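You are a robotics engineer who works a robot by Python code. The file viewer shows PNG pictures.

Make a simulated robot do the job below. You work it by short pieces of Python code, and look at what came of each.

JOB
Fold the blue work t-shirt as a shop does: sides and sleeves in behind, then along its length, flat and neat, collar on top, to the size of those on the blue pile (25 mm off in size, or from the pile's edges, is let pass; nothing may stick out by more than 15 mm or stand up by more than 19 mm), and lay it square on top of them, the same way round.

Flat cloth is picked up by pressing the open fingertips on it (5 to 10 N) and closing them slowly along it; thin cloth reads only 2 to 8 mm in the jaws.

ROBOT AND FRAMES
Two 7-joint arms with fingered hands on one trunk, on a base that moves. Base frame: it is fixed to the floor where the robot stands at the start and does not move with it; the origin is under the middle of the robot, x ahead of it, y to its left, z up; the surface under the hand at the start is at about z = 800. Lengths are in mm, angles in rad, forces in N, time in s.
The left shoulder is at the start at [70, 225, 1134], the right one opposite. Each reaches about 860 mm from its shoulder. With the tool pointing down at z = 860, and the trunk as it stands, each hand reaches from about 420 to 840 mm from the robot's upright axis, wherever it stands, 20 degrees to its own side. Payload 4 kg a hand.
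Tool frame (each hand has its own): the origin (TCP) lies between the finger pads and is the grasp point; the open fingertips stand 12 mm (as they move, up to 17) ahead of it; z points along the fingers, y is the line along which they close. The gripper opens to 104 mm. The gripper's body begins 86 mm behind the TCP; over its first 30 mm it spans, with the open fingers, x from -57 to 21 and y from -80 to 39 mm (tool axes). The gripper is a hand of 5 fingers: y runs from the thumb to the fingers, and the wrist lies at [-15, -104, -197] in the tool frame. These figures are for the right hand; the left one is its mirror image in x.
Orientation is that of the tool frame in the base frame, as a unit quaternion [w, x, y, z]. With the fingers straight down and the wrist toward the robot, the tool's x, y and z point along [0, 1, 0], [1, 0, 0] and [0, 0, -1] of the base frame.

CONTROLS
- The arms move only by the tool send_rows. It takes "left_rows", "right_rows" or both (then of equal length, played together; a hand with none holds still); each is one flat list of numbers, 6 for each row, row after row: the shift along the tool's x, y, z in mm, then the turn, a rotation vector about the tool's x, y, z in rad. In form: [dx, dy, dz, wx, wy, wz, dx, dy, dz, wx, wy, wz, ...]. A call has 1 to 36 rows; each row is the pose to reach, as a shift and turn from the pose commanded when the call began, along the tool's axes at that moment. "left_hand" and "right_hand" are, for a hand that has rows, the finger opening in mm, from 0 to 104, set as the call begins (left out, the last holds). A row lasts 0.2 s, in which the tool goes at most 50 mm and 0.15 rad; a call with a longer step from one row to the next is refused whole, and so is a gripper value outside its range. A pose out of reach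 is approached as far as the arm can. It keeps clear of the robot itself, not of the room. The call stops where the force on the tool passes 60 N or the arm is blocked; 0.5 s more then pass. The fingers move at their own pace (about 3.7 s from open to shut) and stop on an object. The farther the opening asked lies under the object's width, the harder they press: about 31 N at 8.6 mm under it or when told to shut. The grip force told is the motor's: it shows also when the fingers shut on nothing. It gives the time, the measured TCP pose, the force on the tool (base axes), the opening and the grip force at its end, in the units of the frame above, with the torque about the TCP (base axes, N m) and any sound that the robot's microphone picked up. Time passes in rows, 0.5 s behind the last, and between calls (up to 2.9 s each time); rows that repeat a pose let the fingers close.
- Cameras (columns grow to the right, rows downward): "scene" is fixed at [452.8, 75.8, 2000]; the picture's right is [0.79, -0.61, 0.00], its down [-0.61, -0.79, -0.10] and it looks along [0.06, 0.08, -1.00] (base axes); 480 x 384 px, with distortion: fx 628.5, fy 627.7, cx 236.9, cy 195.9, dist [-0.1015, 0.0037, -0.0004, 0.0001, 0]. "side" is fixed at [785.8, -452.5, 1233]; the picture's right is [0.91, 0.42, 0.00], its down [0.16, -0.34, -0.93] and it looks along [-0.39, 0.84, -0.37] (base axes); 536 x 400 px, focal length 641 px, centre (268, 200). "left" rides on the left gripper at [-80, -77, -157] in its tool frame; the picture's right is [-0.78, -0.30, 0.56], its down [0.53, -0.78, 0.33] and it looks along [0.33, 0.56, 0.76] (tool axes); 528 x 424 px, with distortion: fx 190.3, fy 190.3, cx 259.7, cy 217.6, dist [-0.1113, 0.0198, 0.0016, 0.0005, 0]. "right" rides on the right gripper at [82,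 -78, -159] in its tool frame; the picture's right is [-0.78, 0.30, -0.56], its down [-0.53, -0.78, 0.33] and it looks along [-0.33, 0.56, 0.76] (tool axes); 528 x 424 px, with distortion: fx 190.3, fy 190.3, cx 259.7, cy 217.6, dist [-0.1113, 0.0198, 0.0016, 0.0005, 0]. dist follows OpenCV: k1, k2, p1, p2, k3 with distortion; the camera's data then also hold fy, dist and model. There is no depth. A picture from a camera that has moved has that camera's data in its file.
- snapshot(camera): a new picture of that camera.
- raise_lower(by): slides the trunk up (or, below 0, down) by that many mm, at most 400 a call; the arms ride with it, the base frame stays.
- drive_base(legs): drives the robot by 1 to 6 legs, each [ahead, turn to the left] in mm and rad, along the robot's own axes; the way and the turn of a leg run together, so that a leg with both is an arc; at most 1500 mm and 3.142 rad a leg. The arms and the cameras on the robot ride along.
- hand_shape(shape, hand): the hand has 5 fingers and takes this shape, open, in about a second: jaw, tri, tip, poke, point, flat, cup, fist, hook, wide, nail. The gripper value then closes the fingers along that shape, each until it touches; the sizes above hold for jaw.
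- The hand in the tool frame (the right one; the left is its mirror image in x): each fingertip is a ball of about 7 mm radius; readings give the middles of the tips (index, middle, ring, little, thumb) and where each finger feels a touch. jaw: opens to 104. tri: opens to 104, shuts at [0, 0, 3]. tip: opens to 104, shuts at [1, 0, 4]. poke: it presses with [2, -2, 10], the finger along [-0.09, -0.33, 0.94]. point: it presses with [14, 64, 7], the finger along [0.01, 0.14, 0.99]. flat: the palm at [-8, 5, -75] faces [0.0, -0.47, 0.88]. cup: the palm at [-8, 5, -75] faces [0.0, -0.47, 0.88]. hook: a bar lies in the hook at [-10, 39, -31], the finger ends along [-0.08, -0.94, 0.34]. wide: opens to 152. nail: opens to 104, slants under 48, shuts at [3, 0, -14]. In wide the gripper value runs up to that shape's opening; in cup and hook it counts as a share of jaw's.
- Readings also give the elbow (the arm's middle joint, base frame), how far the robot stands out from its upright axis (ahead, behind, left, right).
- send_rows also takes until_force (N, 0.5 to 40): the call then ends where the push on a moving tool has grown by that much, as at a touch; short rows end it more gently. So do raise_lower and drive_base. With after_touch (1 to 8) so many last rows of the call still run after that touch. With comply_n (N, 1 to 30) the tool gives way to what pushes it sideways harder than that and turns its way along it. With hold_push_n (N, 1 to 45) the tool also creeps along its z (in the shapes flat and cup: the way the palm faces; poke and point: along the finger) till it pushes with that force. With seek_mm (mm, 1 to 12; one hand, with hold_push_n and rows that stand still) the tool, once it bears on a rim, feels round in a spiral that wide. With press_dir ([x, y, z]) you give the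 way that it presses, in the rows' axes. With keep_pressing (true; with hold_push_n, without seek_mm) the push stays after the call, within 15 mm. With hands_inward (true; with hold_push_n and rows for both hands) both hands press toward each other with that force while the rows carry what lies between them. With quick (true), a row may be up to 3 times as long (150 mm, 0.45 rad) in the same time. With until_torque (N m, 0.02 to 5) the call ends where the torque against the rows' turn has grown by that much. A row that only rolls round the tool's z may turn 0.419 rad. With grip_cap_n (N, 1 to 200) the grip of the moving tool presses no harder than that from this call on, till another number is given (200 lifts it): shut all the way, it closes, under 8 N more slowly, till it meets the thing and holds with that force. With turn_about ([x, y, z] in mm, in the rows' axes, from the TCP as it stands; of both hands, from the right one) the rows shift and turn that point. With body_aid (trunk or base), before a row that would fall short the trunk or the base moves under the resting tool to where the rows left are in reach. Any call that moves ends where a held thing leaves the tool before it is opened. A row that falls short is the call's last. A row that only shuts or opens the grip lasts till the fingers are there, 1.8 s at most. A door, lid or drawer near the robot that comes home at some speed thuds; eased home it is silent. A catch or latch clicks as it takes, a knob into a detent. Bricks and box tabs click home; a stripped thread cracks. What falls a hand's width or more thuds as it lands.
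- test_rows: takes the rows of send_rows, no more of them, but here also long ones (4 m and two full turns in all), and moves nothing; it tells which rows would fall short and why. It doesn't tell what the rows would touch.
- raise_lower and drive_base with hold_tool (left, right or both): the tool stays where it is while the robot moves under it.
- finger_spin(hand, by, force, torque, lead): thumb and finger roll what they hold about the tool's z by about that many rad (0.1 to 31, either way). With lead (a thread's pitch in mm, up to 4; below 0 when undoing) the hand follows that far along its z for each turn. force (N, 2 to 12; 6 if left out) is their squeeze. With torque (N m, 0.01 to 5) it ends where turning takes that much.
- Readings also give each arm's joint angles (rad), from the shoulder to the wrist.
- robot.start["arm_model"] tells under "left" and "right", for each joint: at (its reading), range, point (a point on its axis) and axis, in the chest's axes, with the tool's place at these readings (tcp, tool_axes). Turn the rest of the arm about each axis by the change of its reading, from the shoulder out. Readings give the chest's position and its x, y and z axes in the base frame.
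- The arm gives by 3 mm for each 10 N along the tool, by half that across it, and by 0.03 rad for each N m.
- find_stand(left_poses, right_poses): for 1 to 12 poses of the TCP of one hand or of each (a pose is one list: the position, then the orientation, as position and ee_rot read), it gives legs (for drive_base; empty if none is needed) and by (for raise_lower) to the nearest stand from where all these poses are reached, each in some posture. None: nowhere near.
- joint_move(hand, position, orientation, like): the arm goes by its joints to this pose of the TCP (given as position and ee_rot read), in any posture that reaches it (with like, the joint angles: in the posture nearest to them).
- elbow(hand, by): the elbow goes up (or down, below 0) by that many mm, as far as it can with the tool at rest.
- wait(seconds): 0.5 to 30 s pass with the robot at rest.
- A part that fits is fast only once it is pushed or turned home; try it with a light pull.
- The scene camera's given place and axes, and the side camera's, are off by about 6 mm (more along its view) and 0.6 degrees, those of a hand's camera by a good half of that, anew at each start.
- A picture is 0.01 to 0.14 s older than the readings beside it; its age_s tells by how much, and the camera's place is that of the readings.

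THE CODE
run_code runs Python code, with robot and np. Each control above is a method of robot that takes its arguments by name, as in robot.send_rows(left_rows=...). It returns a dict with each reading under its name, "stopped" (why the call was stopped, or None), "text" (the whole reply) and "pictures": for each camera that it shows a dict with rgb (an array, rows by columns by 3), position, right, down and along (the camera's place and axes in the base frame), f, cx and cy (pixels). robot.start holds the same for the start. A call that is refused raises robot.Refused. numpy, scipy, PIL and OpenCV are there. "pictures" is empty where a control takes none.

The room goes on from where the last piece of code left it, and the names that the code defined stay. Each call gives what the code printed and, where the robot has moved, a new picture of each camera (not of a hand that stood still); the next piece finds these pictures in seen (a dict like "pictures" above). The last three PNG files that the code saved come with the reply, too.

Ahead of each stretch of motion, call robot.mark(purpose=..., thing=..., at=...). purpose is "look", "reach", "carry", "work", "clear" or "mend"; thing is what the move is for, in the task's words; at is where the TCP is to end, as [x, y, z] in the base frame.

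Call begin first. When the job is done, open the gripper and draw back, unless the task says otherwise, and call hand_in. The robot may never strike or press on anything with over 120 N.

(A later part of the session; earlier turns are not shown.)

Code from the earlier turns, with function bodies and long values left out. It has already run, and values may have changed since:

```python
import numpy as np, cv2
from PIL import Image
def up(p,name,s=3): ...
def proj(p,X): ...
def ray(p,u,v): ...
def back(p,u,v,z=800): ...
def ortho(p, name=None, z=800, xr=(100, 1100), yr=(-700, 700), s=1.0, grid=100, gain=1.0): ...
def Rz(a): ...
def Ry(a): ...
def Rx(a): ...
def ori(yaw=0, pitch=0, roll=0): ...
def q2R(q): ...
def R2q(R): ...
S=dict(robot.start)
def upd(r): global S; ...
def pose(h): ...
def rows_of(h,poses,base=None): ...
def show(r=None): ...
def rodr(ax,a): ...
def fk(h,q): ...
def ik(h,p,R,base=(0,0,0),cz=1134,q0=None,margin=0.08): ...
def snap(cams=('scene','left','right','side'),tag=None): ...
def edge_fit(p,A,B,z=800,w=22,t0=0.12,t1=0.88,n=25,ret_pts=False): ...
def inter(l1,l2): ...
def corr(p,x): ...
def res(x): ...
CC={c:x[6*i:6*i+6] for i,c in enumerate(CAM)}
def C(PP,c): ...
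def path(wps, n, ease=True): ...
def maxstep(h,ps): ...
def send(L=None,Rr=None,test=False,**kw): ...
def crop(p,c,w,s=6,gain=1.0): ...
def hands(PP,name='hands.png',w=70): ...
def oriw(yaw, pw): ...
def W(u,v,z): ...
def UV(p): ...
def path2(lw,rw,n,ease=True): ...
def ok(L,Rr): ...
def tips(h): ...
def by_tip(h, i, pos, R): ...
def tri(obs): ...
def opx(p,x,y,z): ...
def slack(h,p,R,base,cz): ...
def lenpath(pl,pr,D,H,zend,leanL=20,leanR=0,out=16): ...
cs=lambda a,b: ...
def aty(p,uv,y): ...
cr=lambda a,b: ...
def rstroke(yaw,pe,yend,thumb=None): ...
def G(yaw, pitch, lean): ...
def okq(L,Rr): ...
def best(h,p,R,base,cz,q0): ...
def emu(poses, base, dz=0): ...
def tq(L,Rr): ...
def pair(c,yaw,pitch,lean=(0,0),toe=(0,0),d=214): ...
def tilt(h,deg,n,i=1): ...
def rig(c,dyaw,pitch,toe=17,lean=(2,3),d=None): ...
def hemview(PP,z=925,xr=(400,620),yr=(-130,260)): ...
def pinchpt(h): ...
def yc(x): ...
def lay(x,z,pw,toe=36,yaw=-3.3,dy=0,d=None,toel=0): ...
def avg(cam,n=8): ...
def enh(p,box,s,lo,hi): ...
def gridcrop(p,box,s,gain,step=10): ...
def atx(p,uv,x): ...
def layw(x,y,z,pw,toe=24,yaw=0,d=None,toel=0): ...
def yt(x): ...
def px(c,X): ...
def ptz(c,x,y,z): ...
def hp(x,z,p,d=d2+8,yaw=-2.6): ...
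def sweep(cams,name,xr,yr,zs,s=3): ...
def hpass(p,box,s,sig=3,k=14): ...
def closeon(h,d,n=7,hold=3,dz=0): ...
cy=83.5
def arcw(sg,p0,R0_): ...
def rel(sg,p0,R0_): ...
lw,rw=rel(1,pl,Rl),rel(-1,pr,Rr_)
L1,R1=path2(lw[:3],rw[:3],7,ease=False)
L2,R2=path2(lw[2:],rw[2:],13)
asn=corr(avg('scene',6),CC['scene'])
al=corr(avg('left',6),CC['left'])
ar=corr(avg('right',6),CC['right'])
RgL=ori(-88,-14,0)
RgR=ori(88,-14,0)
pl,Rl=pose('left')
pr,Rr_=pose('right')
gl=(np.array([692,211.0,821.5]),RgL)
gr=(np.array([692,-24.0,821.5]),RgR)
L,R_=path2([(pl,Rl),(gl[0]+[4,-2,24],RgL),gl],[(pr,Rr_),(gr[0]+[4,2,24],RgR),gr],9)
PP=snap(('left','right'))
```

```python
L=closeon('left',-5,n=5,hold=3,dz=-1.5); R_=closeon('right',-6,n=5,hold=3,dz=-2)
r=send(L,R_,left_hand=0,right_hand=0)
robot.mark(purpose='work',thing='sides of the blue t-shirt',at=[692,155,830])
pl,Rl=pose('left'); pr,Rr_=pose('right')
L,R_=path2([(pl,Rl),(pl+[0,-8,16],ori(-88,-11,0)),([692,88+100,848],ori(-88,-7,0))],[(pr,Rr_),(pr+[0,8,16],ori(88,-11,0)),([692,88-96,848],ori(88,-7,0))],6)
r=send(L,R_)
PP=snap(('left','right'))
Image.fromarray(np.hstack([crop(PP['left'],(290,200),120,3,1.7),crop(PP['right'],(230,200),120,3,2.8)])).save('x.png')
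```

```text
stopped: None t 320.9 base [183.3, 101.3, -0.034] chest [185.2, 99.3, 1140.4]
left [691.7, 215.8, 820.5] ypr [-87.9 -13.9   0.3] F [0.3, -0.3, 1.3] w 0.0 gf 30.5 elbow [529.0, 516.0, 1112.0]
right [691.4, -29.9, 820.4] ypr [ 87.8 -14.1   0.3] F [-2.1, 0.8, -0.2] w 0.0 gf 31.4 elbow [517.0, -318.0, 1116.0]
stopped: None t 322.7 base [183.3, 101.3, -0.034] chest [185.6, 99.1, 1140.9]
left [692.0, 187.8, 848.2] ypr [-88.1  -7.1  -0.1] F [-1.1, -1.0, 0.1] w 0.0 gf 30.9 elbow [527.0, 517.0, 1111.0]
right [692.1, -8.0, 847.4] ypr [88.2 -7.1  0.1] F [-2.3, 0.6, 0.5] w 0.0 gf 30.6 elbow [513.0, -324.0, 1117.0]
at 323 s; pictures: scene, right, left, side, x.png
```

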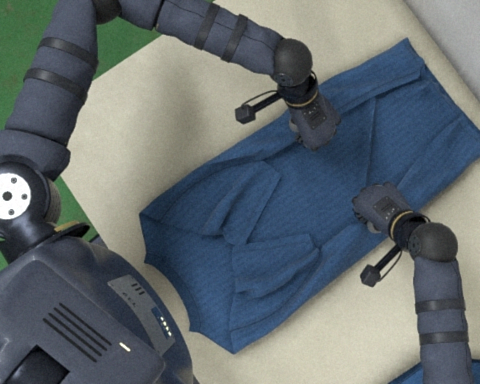

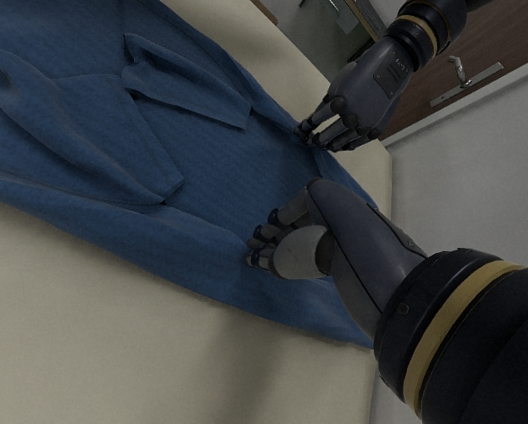

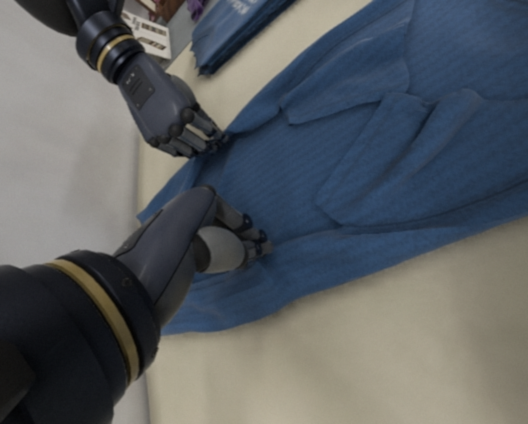

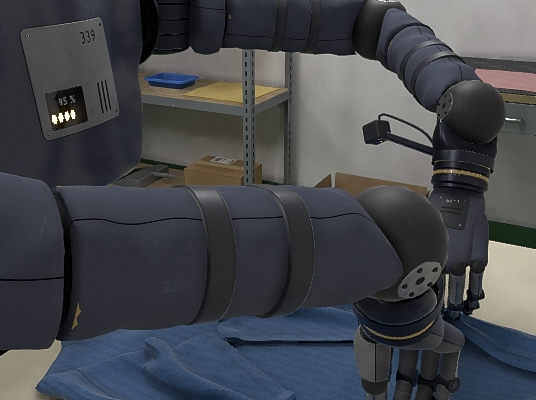

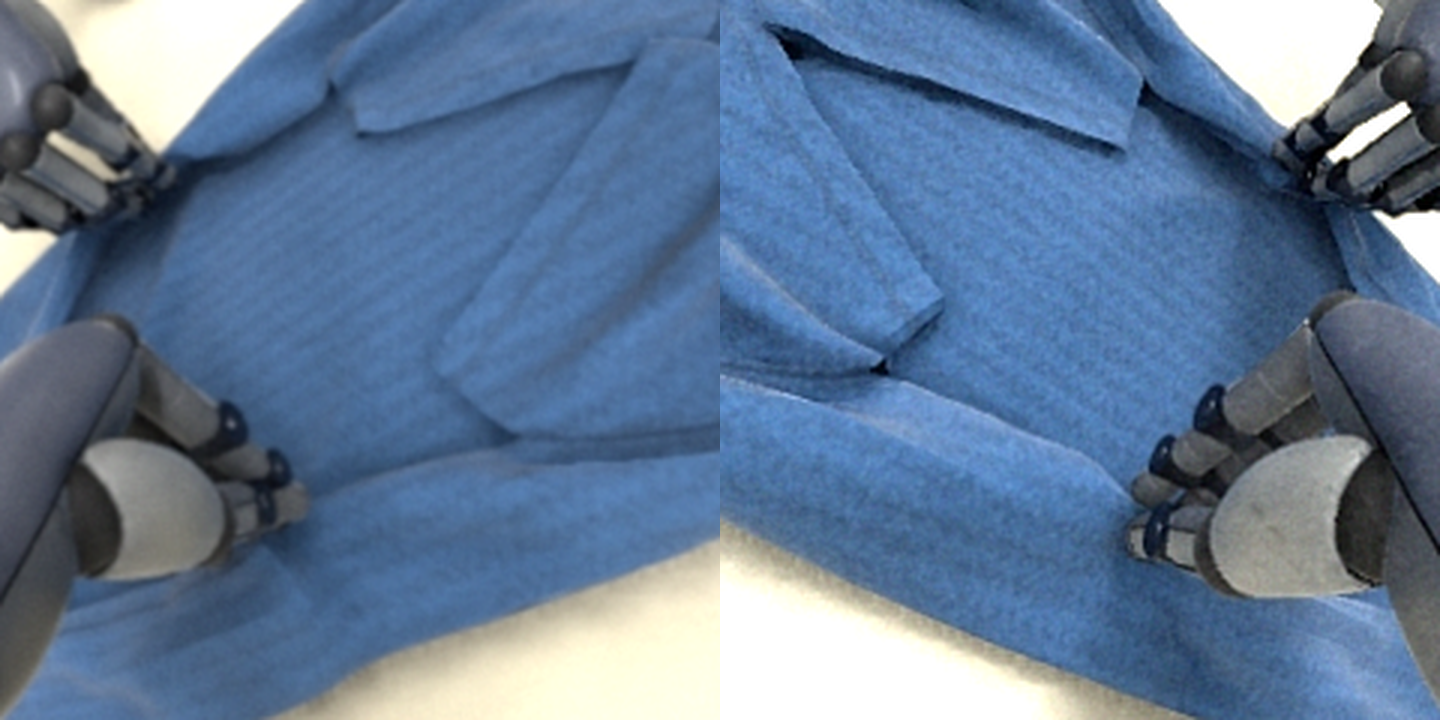

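```python
pl,Rl=pose('left'); pr,Rr_=pose('right')
L,R_=path2([(pl,Rl),([692,88+78,842],ori(-88,-2,0)),([692,88+65,827],ori(-88,4,0))],[(pr,Rr_),([692,88-76,842],ori(88,-2,0)),([692,88-64,827],ori(88,4,0))],7)
if ok(L,R_): r=send(L,R_)
asn=corr(avg('scene',6),CC['scene'])
ortho(asn,'o.png',z=812,xr=(250,1050),yr=(-200,400),s=1.4,grid=100,gain=1.4)
al=corr(avg('left',6),CC['left']); ar=corr(avg('right',6),CC['right'])
Image.fromarray(np.hstack([ortho(al,None,z=813,xr=(450,900),yr=(80,290),s=2.6,grid=50,gain=1.9),ortho(ar,None,z=813,xr=(450,900),yr=(-120,90),s=2.6,grid=50,gain=3.0)])).save('y.png')
```

```text
['every row is in reach'] [(np.float64(7.2), 0.037), (np.float64(6.6), 0.037)]
stopped: None t 324.8 base [183.3, 101.3, -0.034] chest [185.4, 99.3, 1139.3]
left [691.9, 154.1, 826.9] ypr [-87.9   4.2  -0.3] F [0.7, -0.3, 1.6] w 0.0 gf 30.7 elbow [522.0, 517.0, 1080.0]
right [692.9, 24.4, 827.1] ypr [87.8  4.5 -0.1] F [-2.2, -0.6, 0.9] w 0.0 gf 30.6 elbow [507.0, -326.0, 1085.0]
scene noise 2.3
left noise 4.1
right noise 2.9
at 325 s; pictures: scene, right, left, side, o.png, y.png
```

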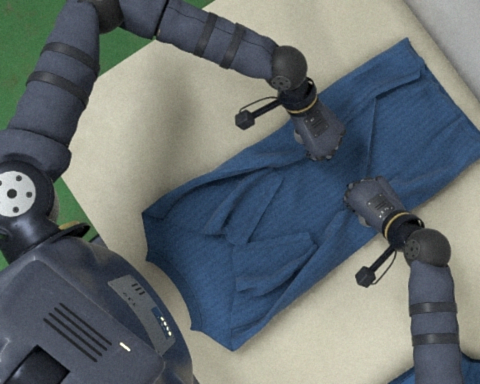

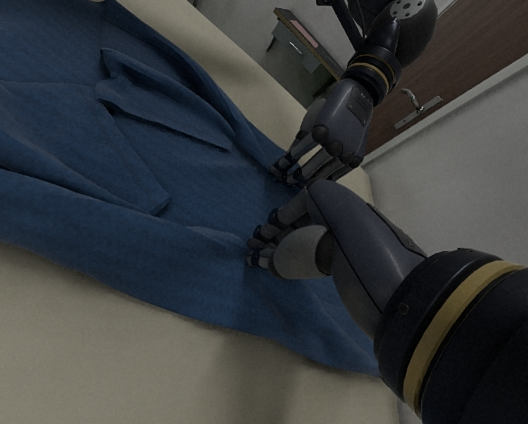

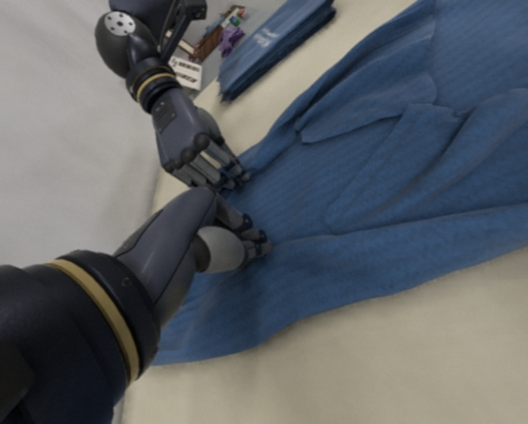

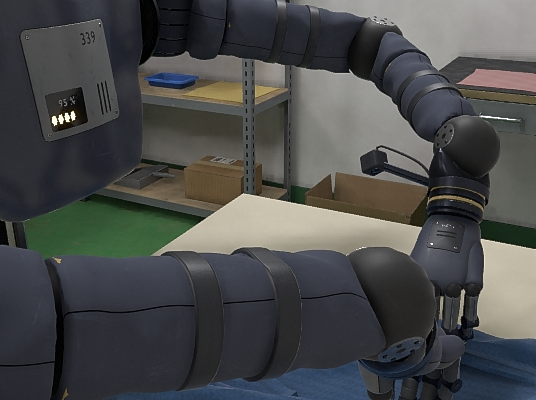

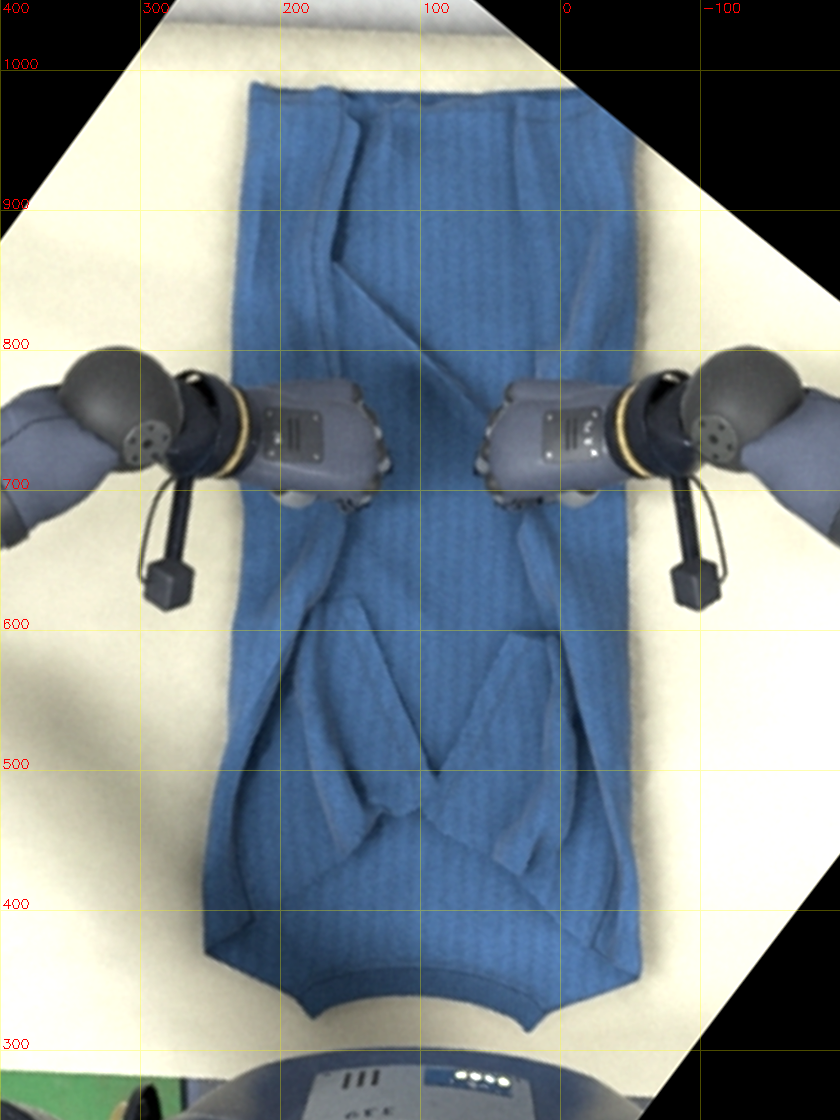

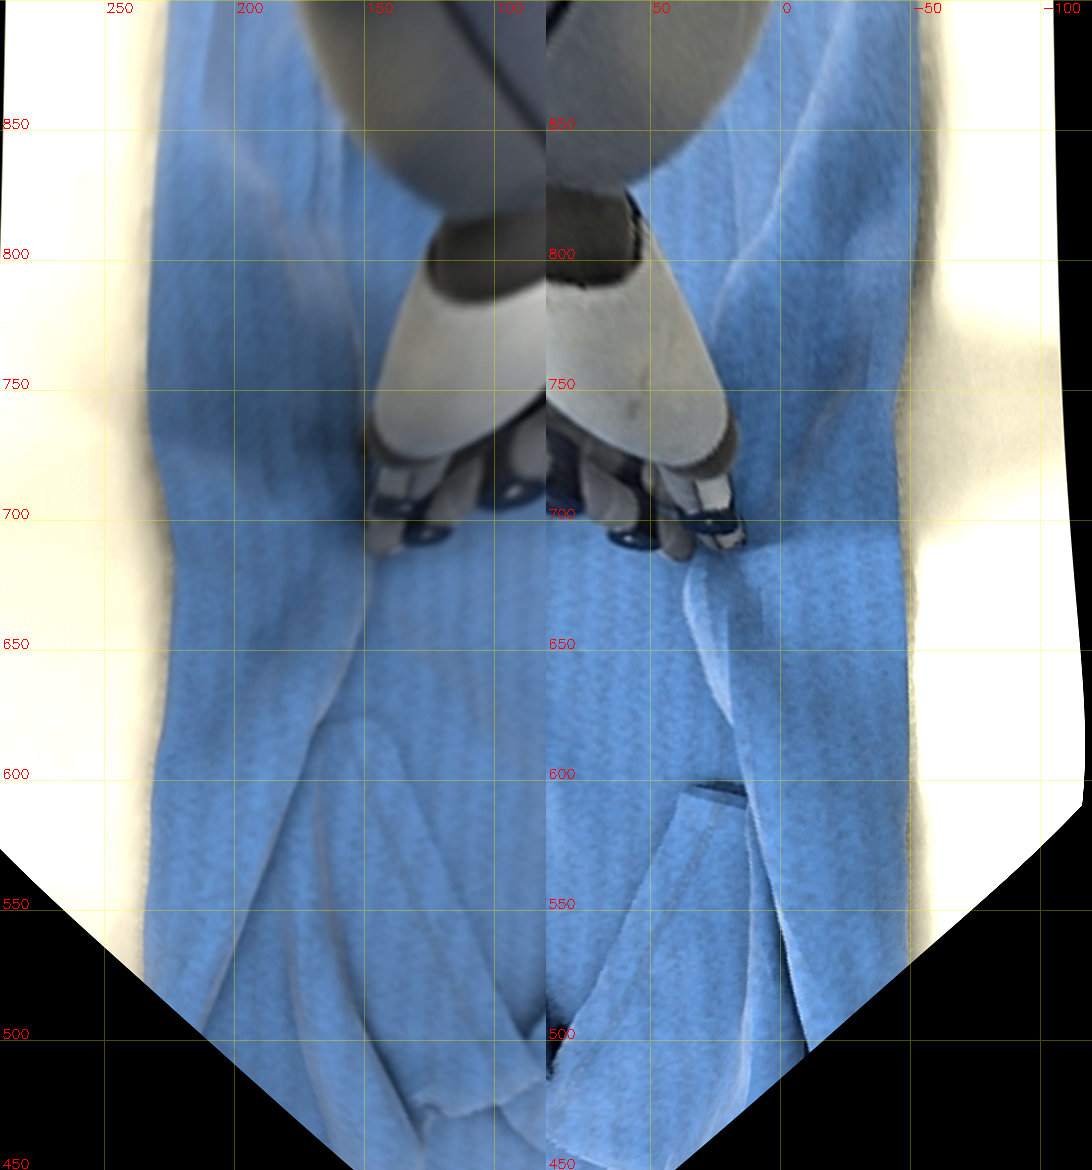

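```python
pl,Rl=pose('left'); pr,Rr_=pose('right')
cy=89
L,R_=path2([(pl,Rl),([693,cy+59,821],ori(-88,14,0))],[(pr,Rr_),([693,cy-60,821],ori(88,14,0))],3)
if ok(L,R_): r=send(L,R_)
pl,Rl=pose('left'); pr,Rr_=pose('right')
def rel(sg,p0,R0_):
    return [(p0,R0_),([693,cy+sg*54,824],ori(-sg*88,21,0)),([693,cy+sg*40,827],ori(-sg*88,26,0)),([690,cy+sg*44,850],ori(-sg*88,24,0)),([640,cy+sg*70,890],ori(-sg*85,12,-sg*4)),([545,cy+sg*85,900],ori(-sg*80,4,-sg*8))]
lw,rw=rel(1,pl,Rl),rel(-1,pr,Rr_)
L1,R1=path2(lw[:3],rw[:3],6,ease=False); L2,R2=path2(lw[2:],rw[2:],11)
robot.mark(purpose='reach',thing='sleeves of the blue t-shirt',at=[545,174,900])
if ok(L1+L2,R1+R2): r=send(L1+L2,R1+R2,left_hand=22,right_hand=22)
asn=corr(avg('scene',6),CC['scene'])
ortho(asn,'o.png',z=812,xr=(250,1050),yr=(-200,400),s=1.4,grid=100,gain=1.4)
al=corr(avg('left',6),CC['left']); ar=corr(avg('right',6),CC['right'])
Image.fromarray(np.vstack([ortho(al,None,z=815,xr=(320,640),yr=(-80,270),s=2.4,grid=50,gain=1.9),ortho(ar,None,z=815,xr=(320,640),yr=(-80,270),s=2.4,grid=50,gain=3.0)])).save('y.png')
```

```text
['every row is in reach'] [(np.float64(3.5), 0.069), (np.float64(3.1), 0.068)]
stopped: None t 326.1 base [183.3, 101.3, -0.034] chest [185.3, 99.1, 1139.4]
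left [693.2, 147.5, 820.8] ypr [-88.1  13.7   0.3] F [-0.8, 0.5, -1.1] w 0.0 gf 31.5 elbow [505.0, 528.0, 1051.0]
right [691.9, 28.1, 822.0] ypr [88.3 13.7  0.1] F [-1.2, -1.1, 1.5] w 0.0 gf 31.8 elbow [490.0, -337.0, 1054.0]
['every row is in reach'] [(np.float64(22.9), 0.068), (np.float64(22.9), 0.068)]
stopped: None t 330.1 base [183.3, 101.3, -0.034] chest [185.0, 99.0, 1139.0]
left [544.2, 174.5, 900.7] ypr [-80.2   4.1  -8.1] F [1.6, 0.5, 0.1] w 22.0 gf 0.0 elbow [459.0, 587.0, 1121.0]
right [545.1, 4.4, 899.9] ypr [79.7  4.3  7.9] F [-2.6, -0.5, -1.4] w 21.5 gf 0.0 elbow [437.0, -399.0, 1129.0]
scene noise 2.25
left noise 2.67
right noise 3.62
at 330 s; pictures: scene, right, left, side, o.png, y.png
```

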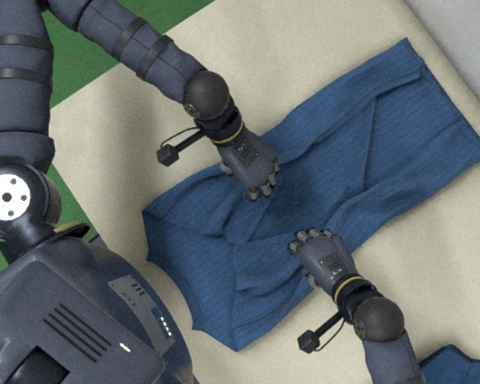

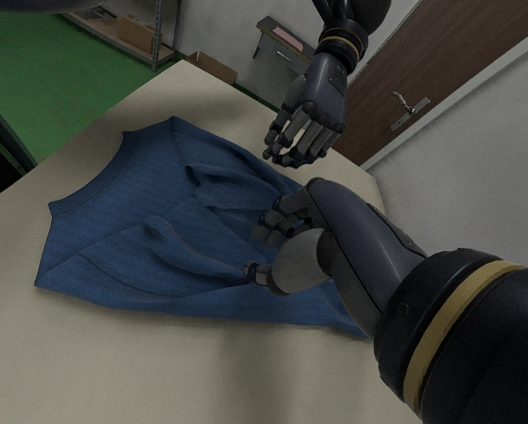

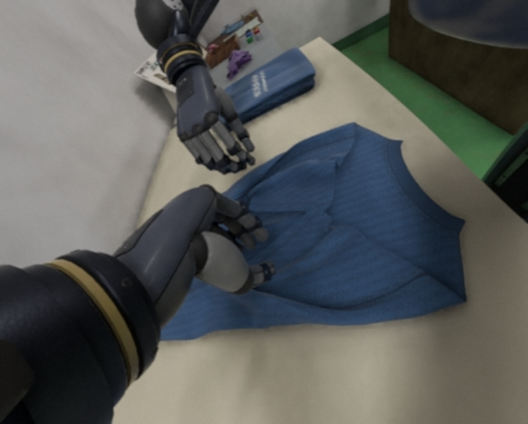

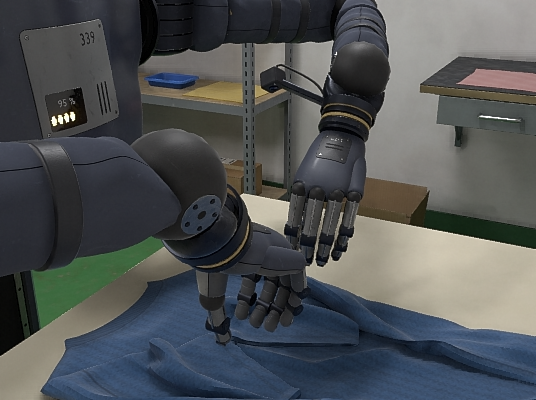

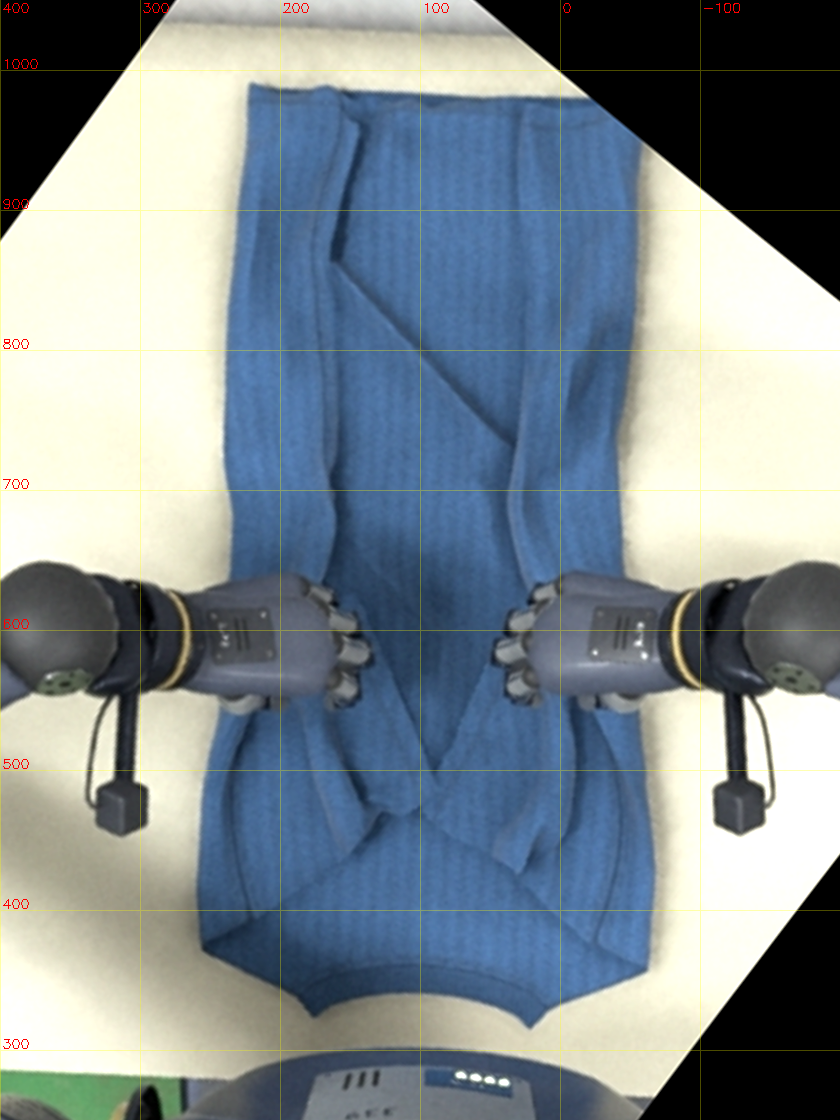

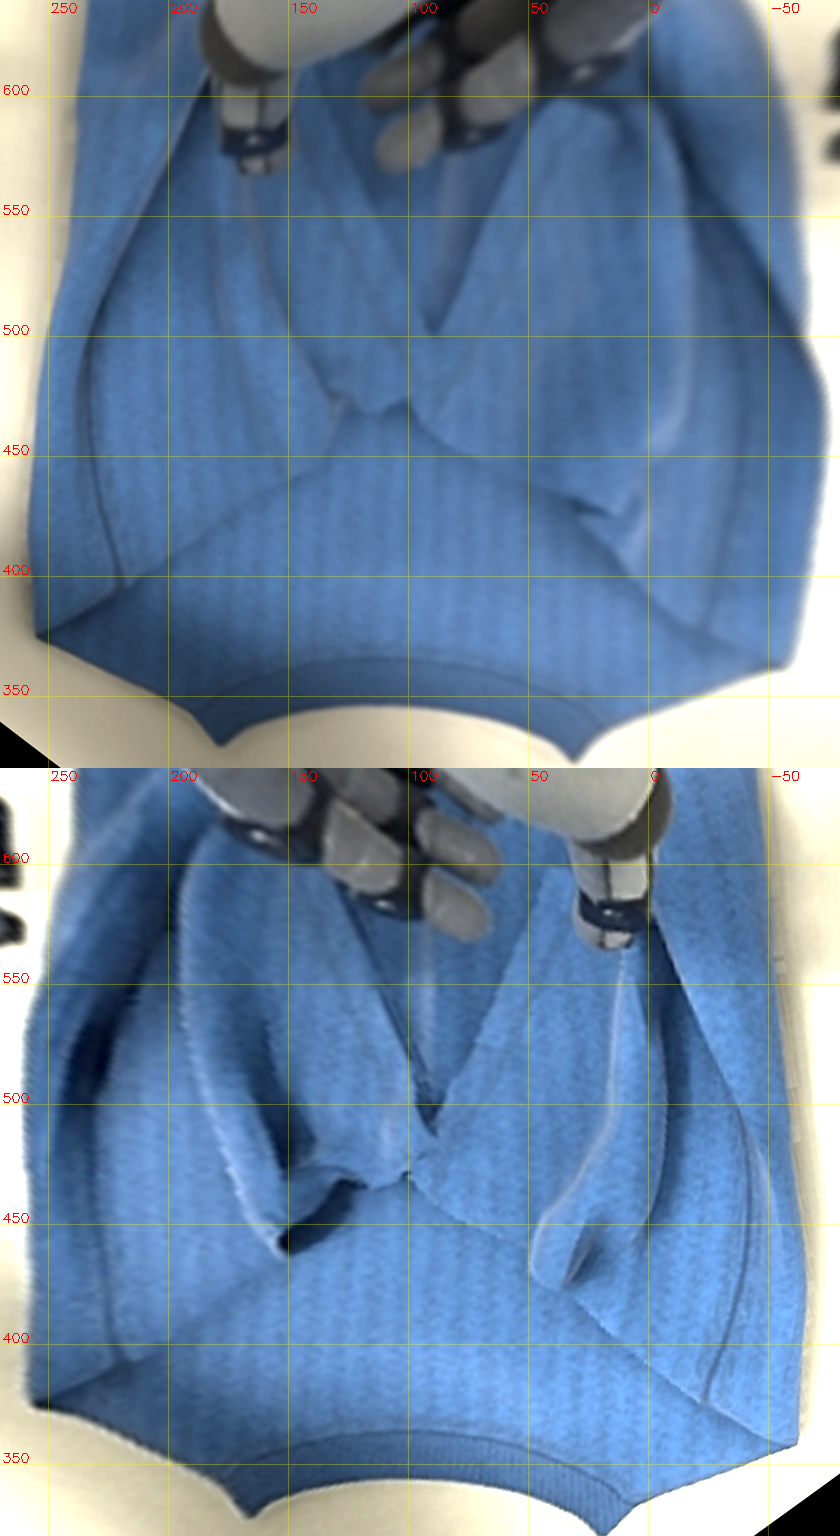

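```python
Image.fromarray(gridcrop(ar,(130,140,270,280),7,3.4)).save('x.png')
Image.fromarray(gridcrop(al,(255,140,385,270),7,2.1)).save('y.png')
sd=corr(avg('side',6),CC['side']) if 'side' in CC else avg('side',6)
Image.fromarray(gridcrop(sd,(130,270,400,400),4,2.0)).save('z.png')
```

```text
side noise 0.6
at 330 s; pictures: x.png, y.png, z.png
```

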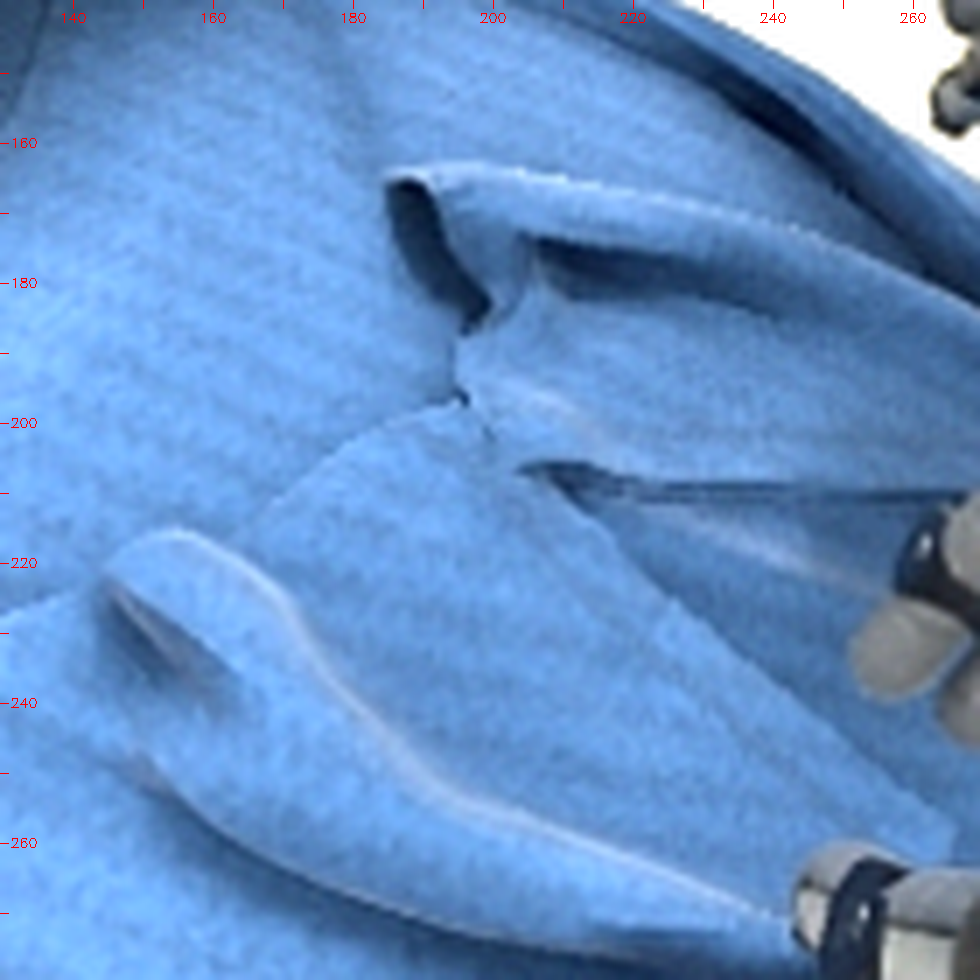

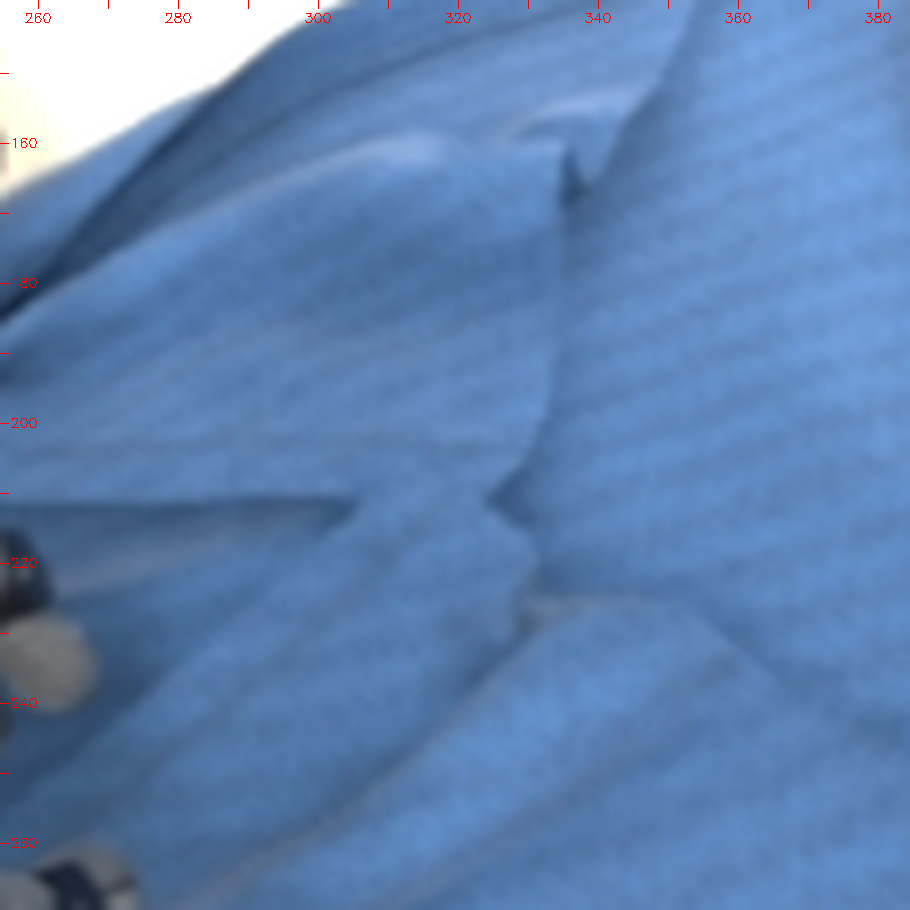

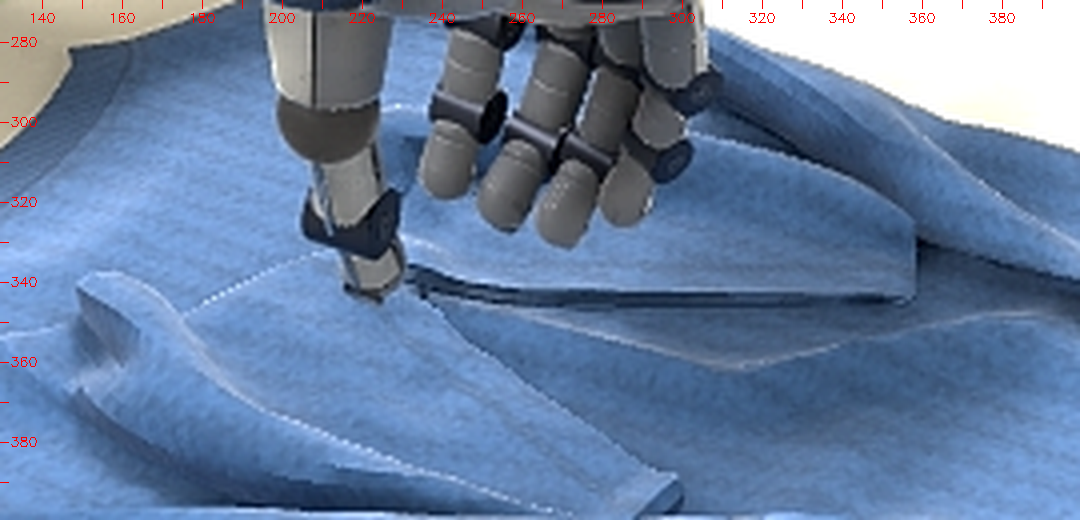

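```python
for a_,b_ in [((196,196),(324,211)),((195,189),(331,218)),((199,184),(330,226)),((187,165),(351,226)),((146,222),(339,165)),((183,201),(332,196))]:
    print(tri([(ar,a_),(al,b_)]))
for z in (810,816,822):
    print(z,'Ltip',np.round(back(ar,201,205,z)),'cuff',np.round(back(ar,212,206,z)),np.round(back(ar,222,208,z)),'| own view',np.round(back(al,305,212,z)),np.round(back(al,290,224,z)))
```

```text
(array([472.4, 101.3, 816.1]), [1.5, 1.5])
(array([467. , 115. , 813.4]), [1.3, 1.3])
(array([471. , 126.9, 813.9]), [2.6, 2.6])
(array([444.7, 142.9, 826. ]), [3.9, 3.9])
(array([425.7,  33.4, 821.5]), [0.6, 0.6])
(array([455.9,  83.1, 818.7]), [1.0, 1.0])
810 Ltip [483.  93. 810.] cuff [499.  99. 810.] [515. 102. 810.] | own view [502.  87. 810.] [530.  98. 810.]
816 Ltip [482.  89. 816.] cuff [498.  95. 816.] [514.  98. 816.] | own view [501.  91. 816.] [529. 102. 816.]
822 Ltip [482.  85. 822.] cuff [498.  91. 822.] [513.  94. 822.] | own view [501.  95. 822.] [528. 105. 822.]
at 330 s; pictures: none, as the robot has not moved
```

```python
RgL=ori(-67,-6,0)
gl=by_tip('left',0,[499.5,84.0,813.5],RgL)
print(np.round(gl[0]+np.array(S['left_fingertips'])@gl[1].T,1).tolist())
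pl,Rl=pose('left'); pr,Rr_=pose('right')
L,R_=path2([(pl,Rl),(gl[0]+[6,10,32],RgL),gl],[(pr,Rr_),([515,-22,895],ori(72,2,3)),([505,-28,890],ori(68,0,0))],10)
if ok(L,R_): r=send(L,R_)
print(tips('left'))
PP=snap(('left','right','side'))
Image.fromarray(np.hstack([crop(PP['left'],(275,250),60,6,1.8),crop(PP['right'],(235,185),60,6,3.0)])).save('x.png')
```

```text
[[499.5, 84.0, 813.5], [515.9, 91.0, 813.7], [530.5, 95.6, 816.9], [545.6, 100.0, 829.3], [491.3, 120.3, 819.0]]
['every row is in reach'] [(np.float64(15.0), 0.055), (np.float64(6.7), 0.036)]
stopped: None t 332.6 base [183.3, 101.3, -0.034] chest [185.4, 99.2, 1138.3]
left [499.4, 103.0, 818.7] ypr [-66.9  -6.    0. ] F [-0.5, 0.1, -0.6] w 22.0 gf 0.0 elbow [540.0, 487.0, 1069.0]
right [505.2, -28.2, 889.8] ypr [68.3 -0.   0.1] F [0.2, 0.5, 0.1] w 21.5 gf 0.0 elbow [392.0, -425.0, 1131.0]
[[500.5  84.  812.7]
 [516.6  91.3 813. ]
 [531.2  95.9 816.1]
 [546.3 100.4 828.6]
 [491.9 120.5 818.2]]
at 333 s; pictures: scene, right, left, side, x.png
```

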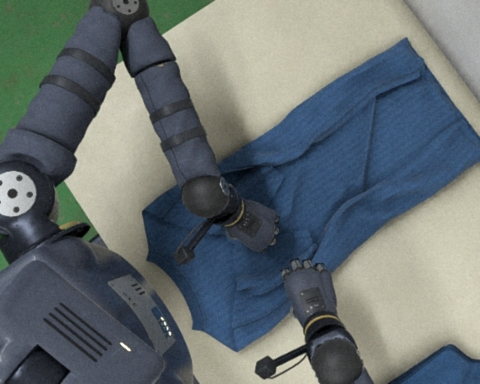

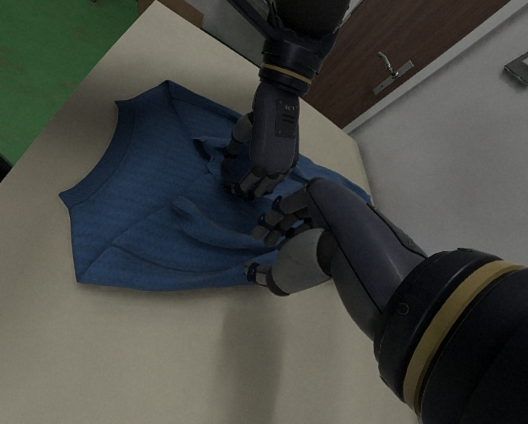

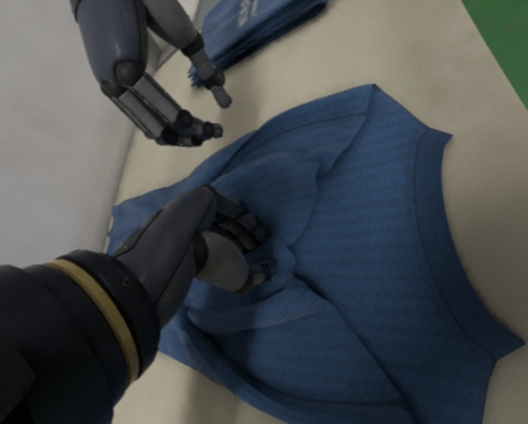

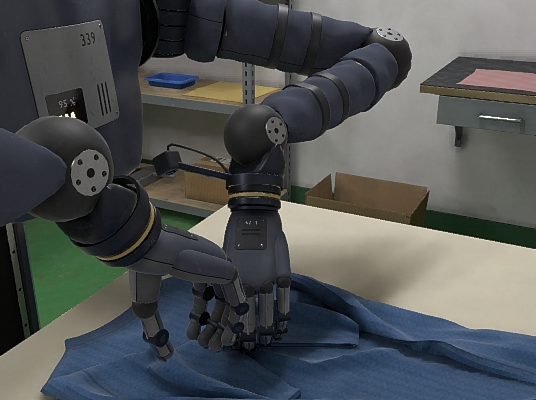

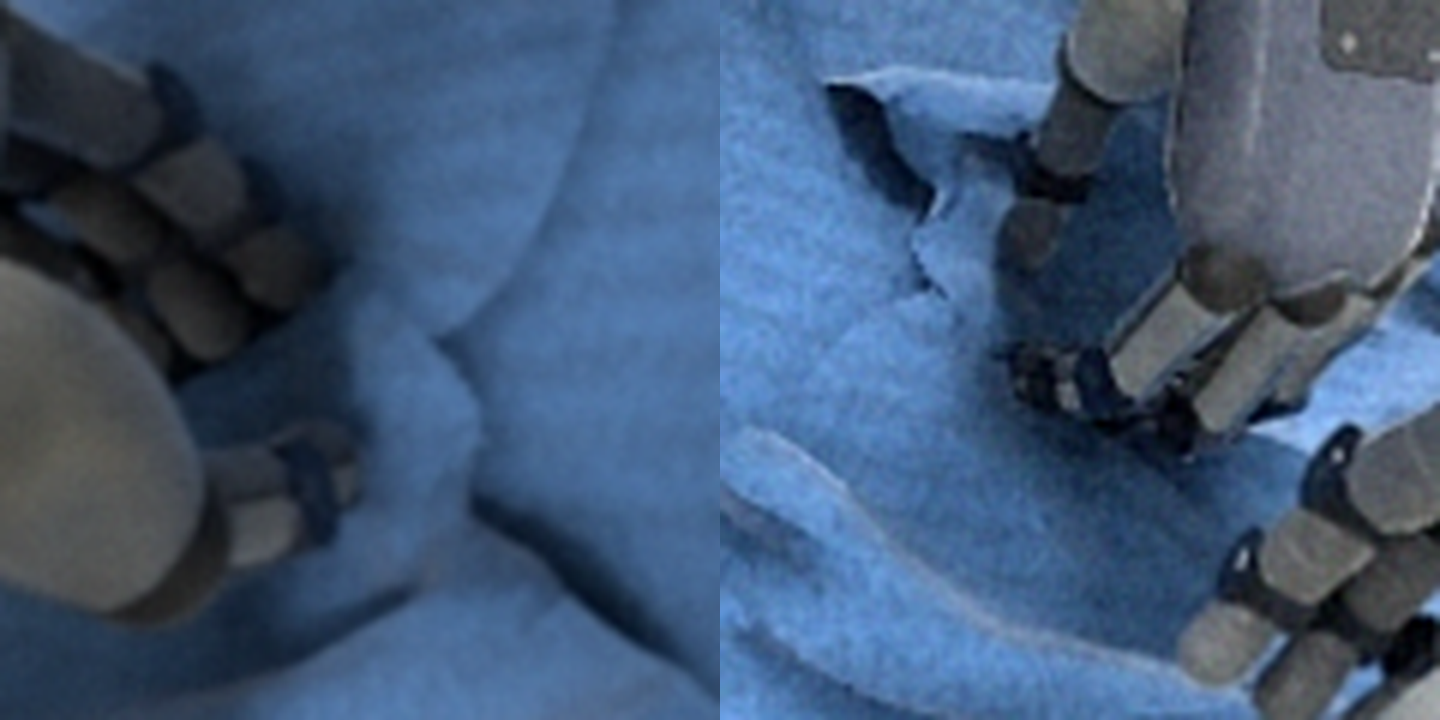

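```python
p,R=pose('left'); R2=ori(-67,-4,0)
q=p+[0,0,-2.0]
L=[(q,R2)]*2+[(q+[0,0,0.4*k],R2) for k in range(1,6)]
r=send(L,None,left_hand=0)
p,R=pose('left')
r=send(path([(p,R),(p+[-3,10,30],R)],5),None)
PP=snap(('left','right','side'))
Image.fromarray(np.hstack([crop(PP['left'],(275,250),60,6,1.8),crop(PP['right'],(235,175),60,6,3.0)])).save('x.png')
Image.fromarray(crop(PP['side'],(255,330),70,6,2.0)).save('y.png')
```

```text
stopped: None t 334.4 base [183.3, 101.3, -0.034] chest [185.5, 99.1, 1138.3]
left [499.1, 102.7, 819.0] ypr [-66.9  -4.2   0. ] F [-0.5, -1.8, 0.8] w 0.0 gf 31.2 elbow [535.0, 494.0, 1065.0]
right [505.2, -28.0, 889.7] ypr [68.3 -0.   0.2] F [0.3, 0.4, 0.3] w 21.5 gf 0.1 elbow [393.0, -425.0, 1131.0]
stopped: None t 335.9 base [183.3, 101.3, -0.034] chest [185.4, 99.2, 1139.9]
left [496.6, 112.5, 848.8] ypr [-66.9  -4.2   0. ] F [-0.8, -1.5, -0.8] w 0.0 gf 31.4 elbow [534.0, 504.0, 1089.0]
right [505.2, -27.9, 889.7] ypr [68.3 -0.   0.2] F [0.3, 0.1, 0.2] w 21.5 gf 0.2 elbow [393.0, -425.0, 1132.0]
at 336 s; pictures: scene, left, side, x.png, y.png
```

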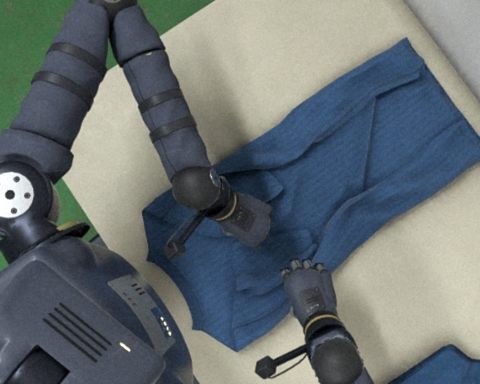

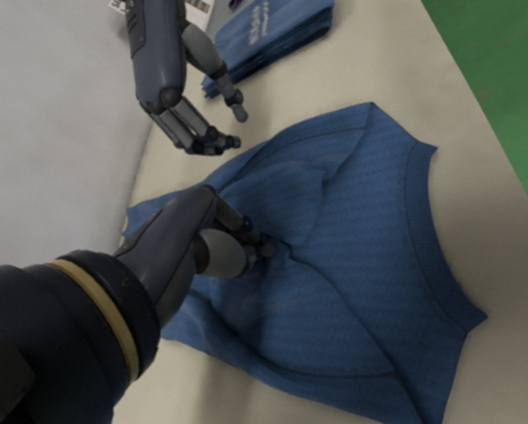

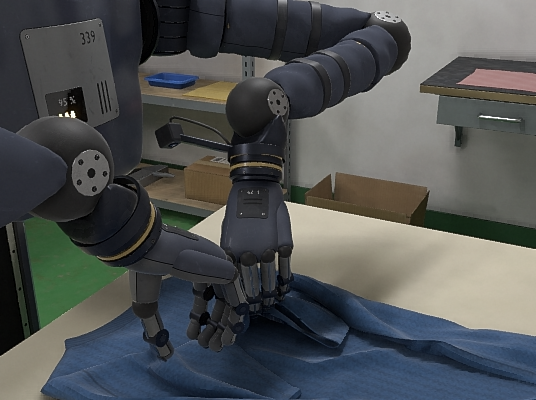

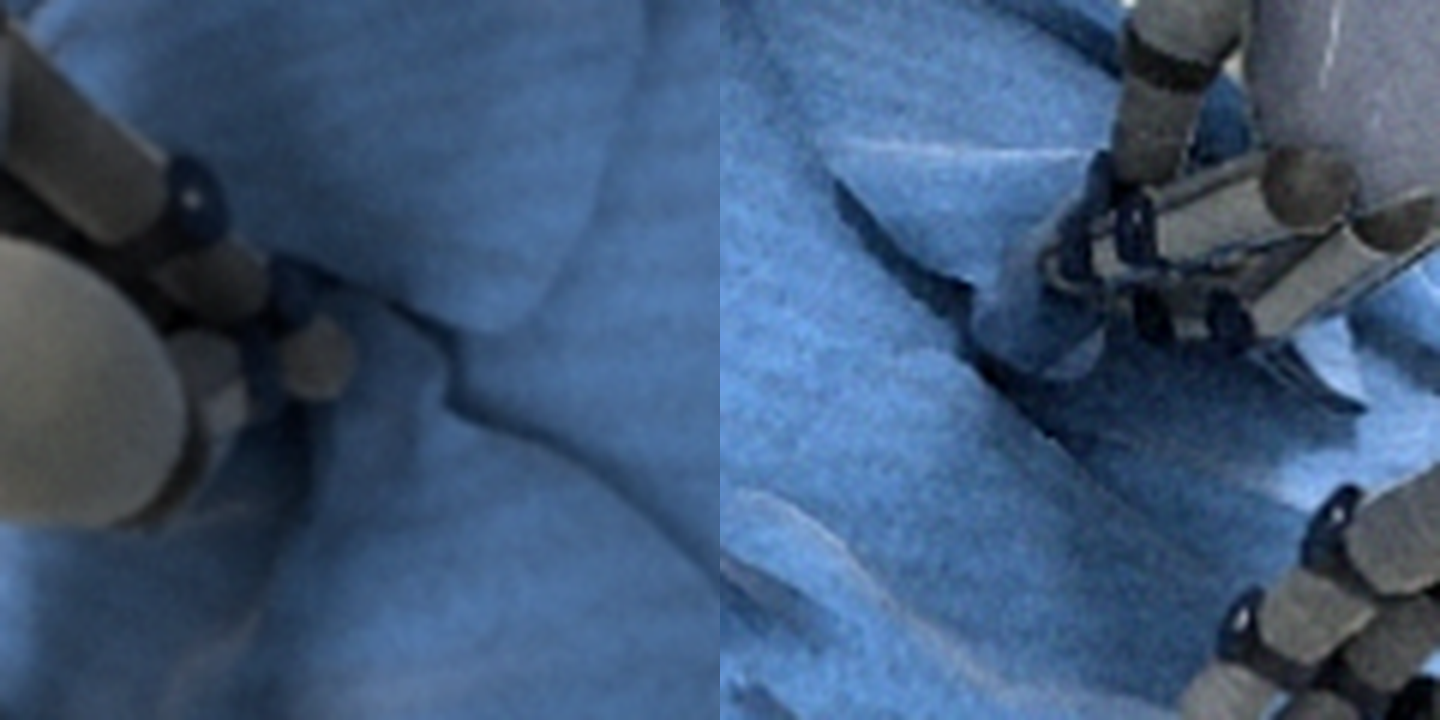

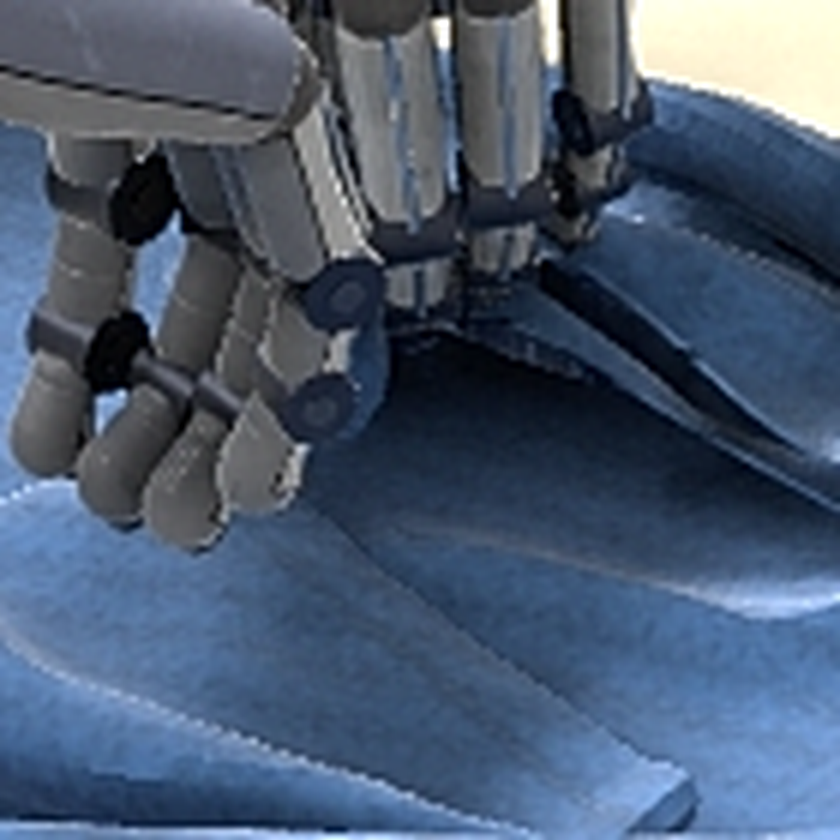

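```python
robot.mark(purpose='reach',thing='right sleeve of the blue t-shirt',at=[487,85,850])
pl,Rl=pose('left'); pr,Rr_=pose('right')
L,R_=path2([(pl,Rl),([494,150,888],ori(-70,2,0)),([492,188,902],ori(-72,8,0))],[(pr,Rr_),([498,20,880],ori(65,-2,0)),([487,80,850],ori(61,-4,0))],9)
if ok(L,R_): r=send(L,R_)
al=corr(avg('left',6),CC['left']); ar=corr(avg('right',6),CC['right']); sd=avg('side',3)
Image.fromarray(np.hstack([gridcrop(al,(220,130,370,280),5,2.0),gridcrop(ar,(160,170,310,320),5,3.2)])).save('x.png')
Image.fromarray(np.hstack([ortho(al,None,z=812,xr=(420,560),yr=(20,150),s=5,grid=25,gain=1.9),ortho(ar,None,z=812,xr=(420,560),yr=(20,150),s=5,grid=25,gain=3.0)])).save('y.png')
```

```text
['left hand would fall short: row 3, 4, 5, 6, 7, 8, 9 (row 3: joint 4 at its end (1 is at the shoulder); short by 5.0 mm and 0.017 rad; the last pose is in reach with the trunk moved by 100.0 mm; with body_aid the robot looks for a place from which the rows are in reach)'] [(np.float64(15.1), 0.037), (np.float64(16.1), 0.02)]
left noise 2.85
right noise 3.0
side noise 0.48
at 336 s; pictures: scene, side, x.png, y.png
```

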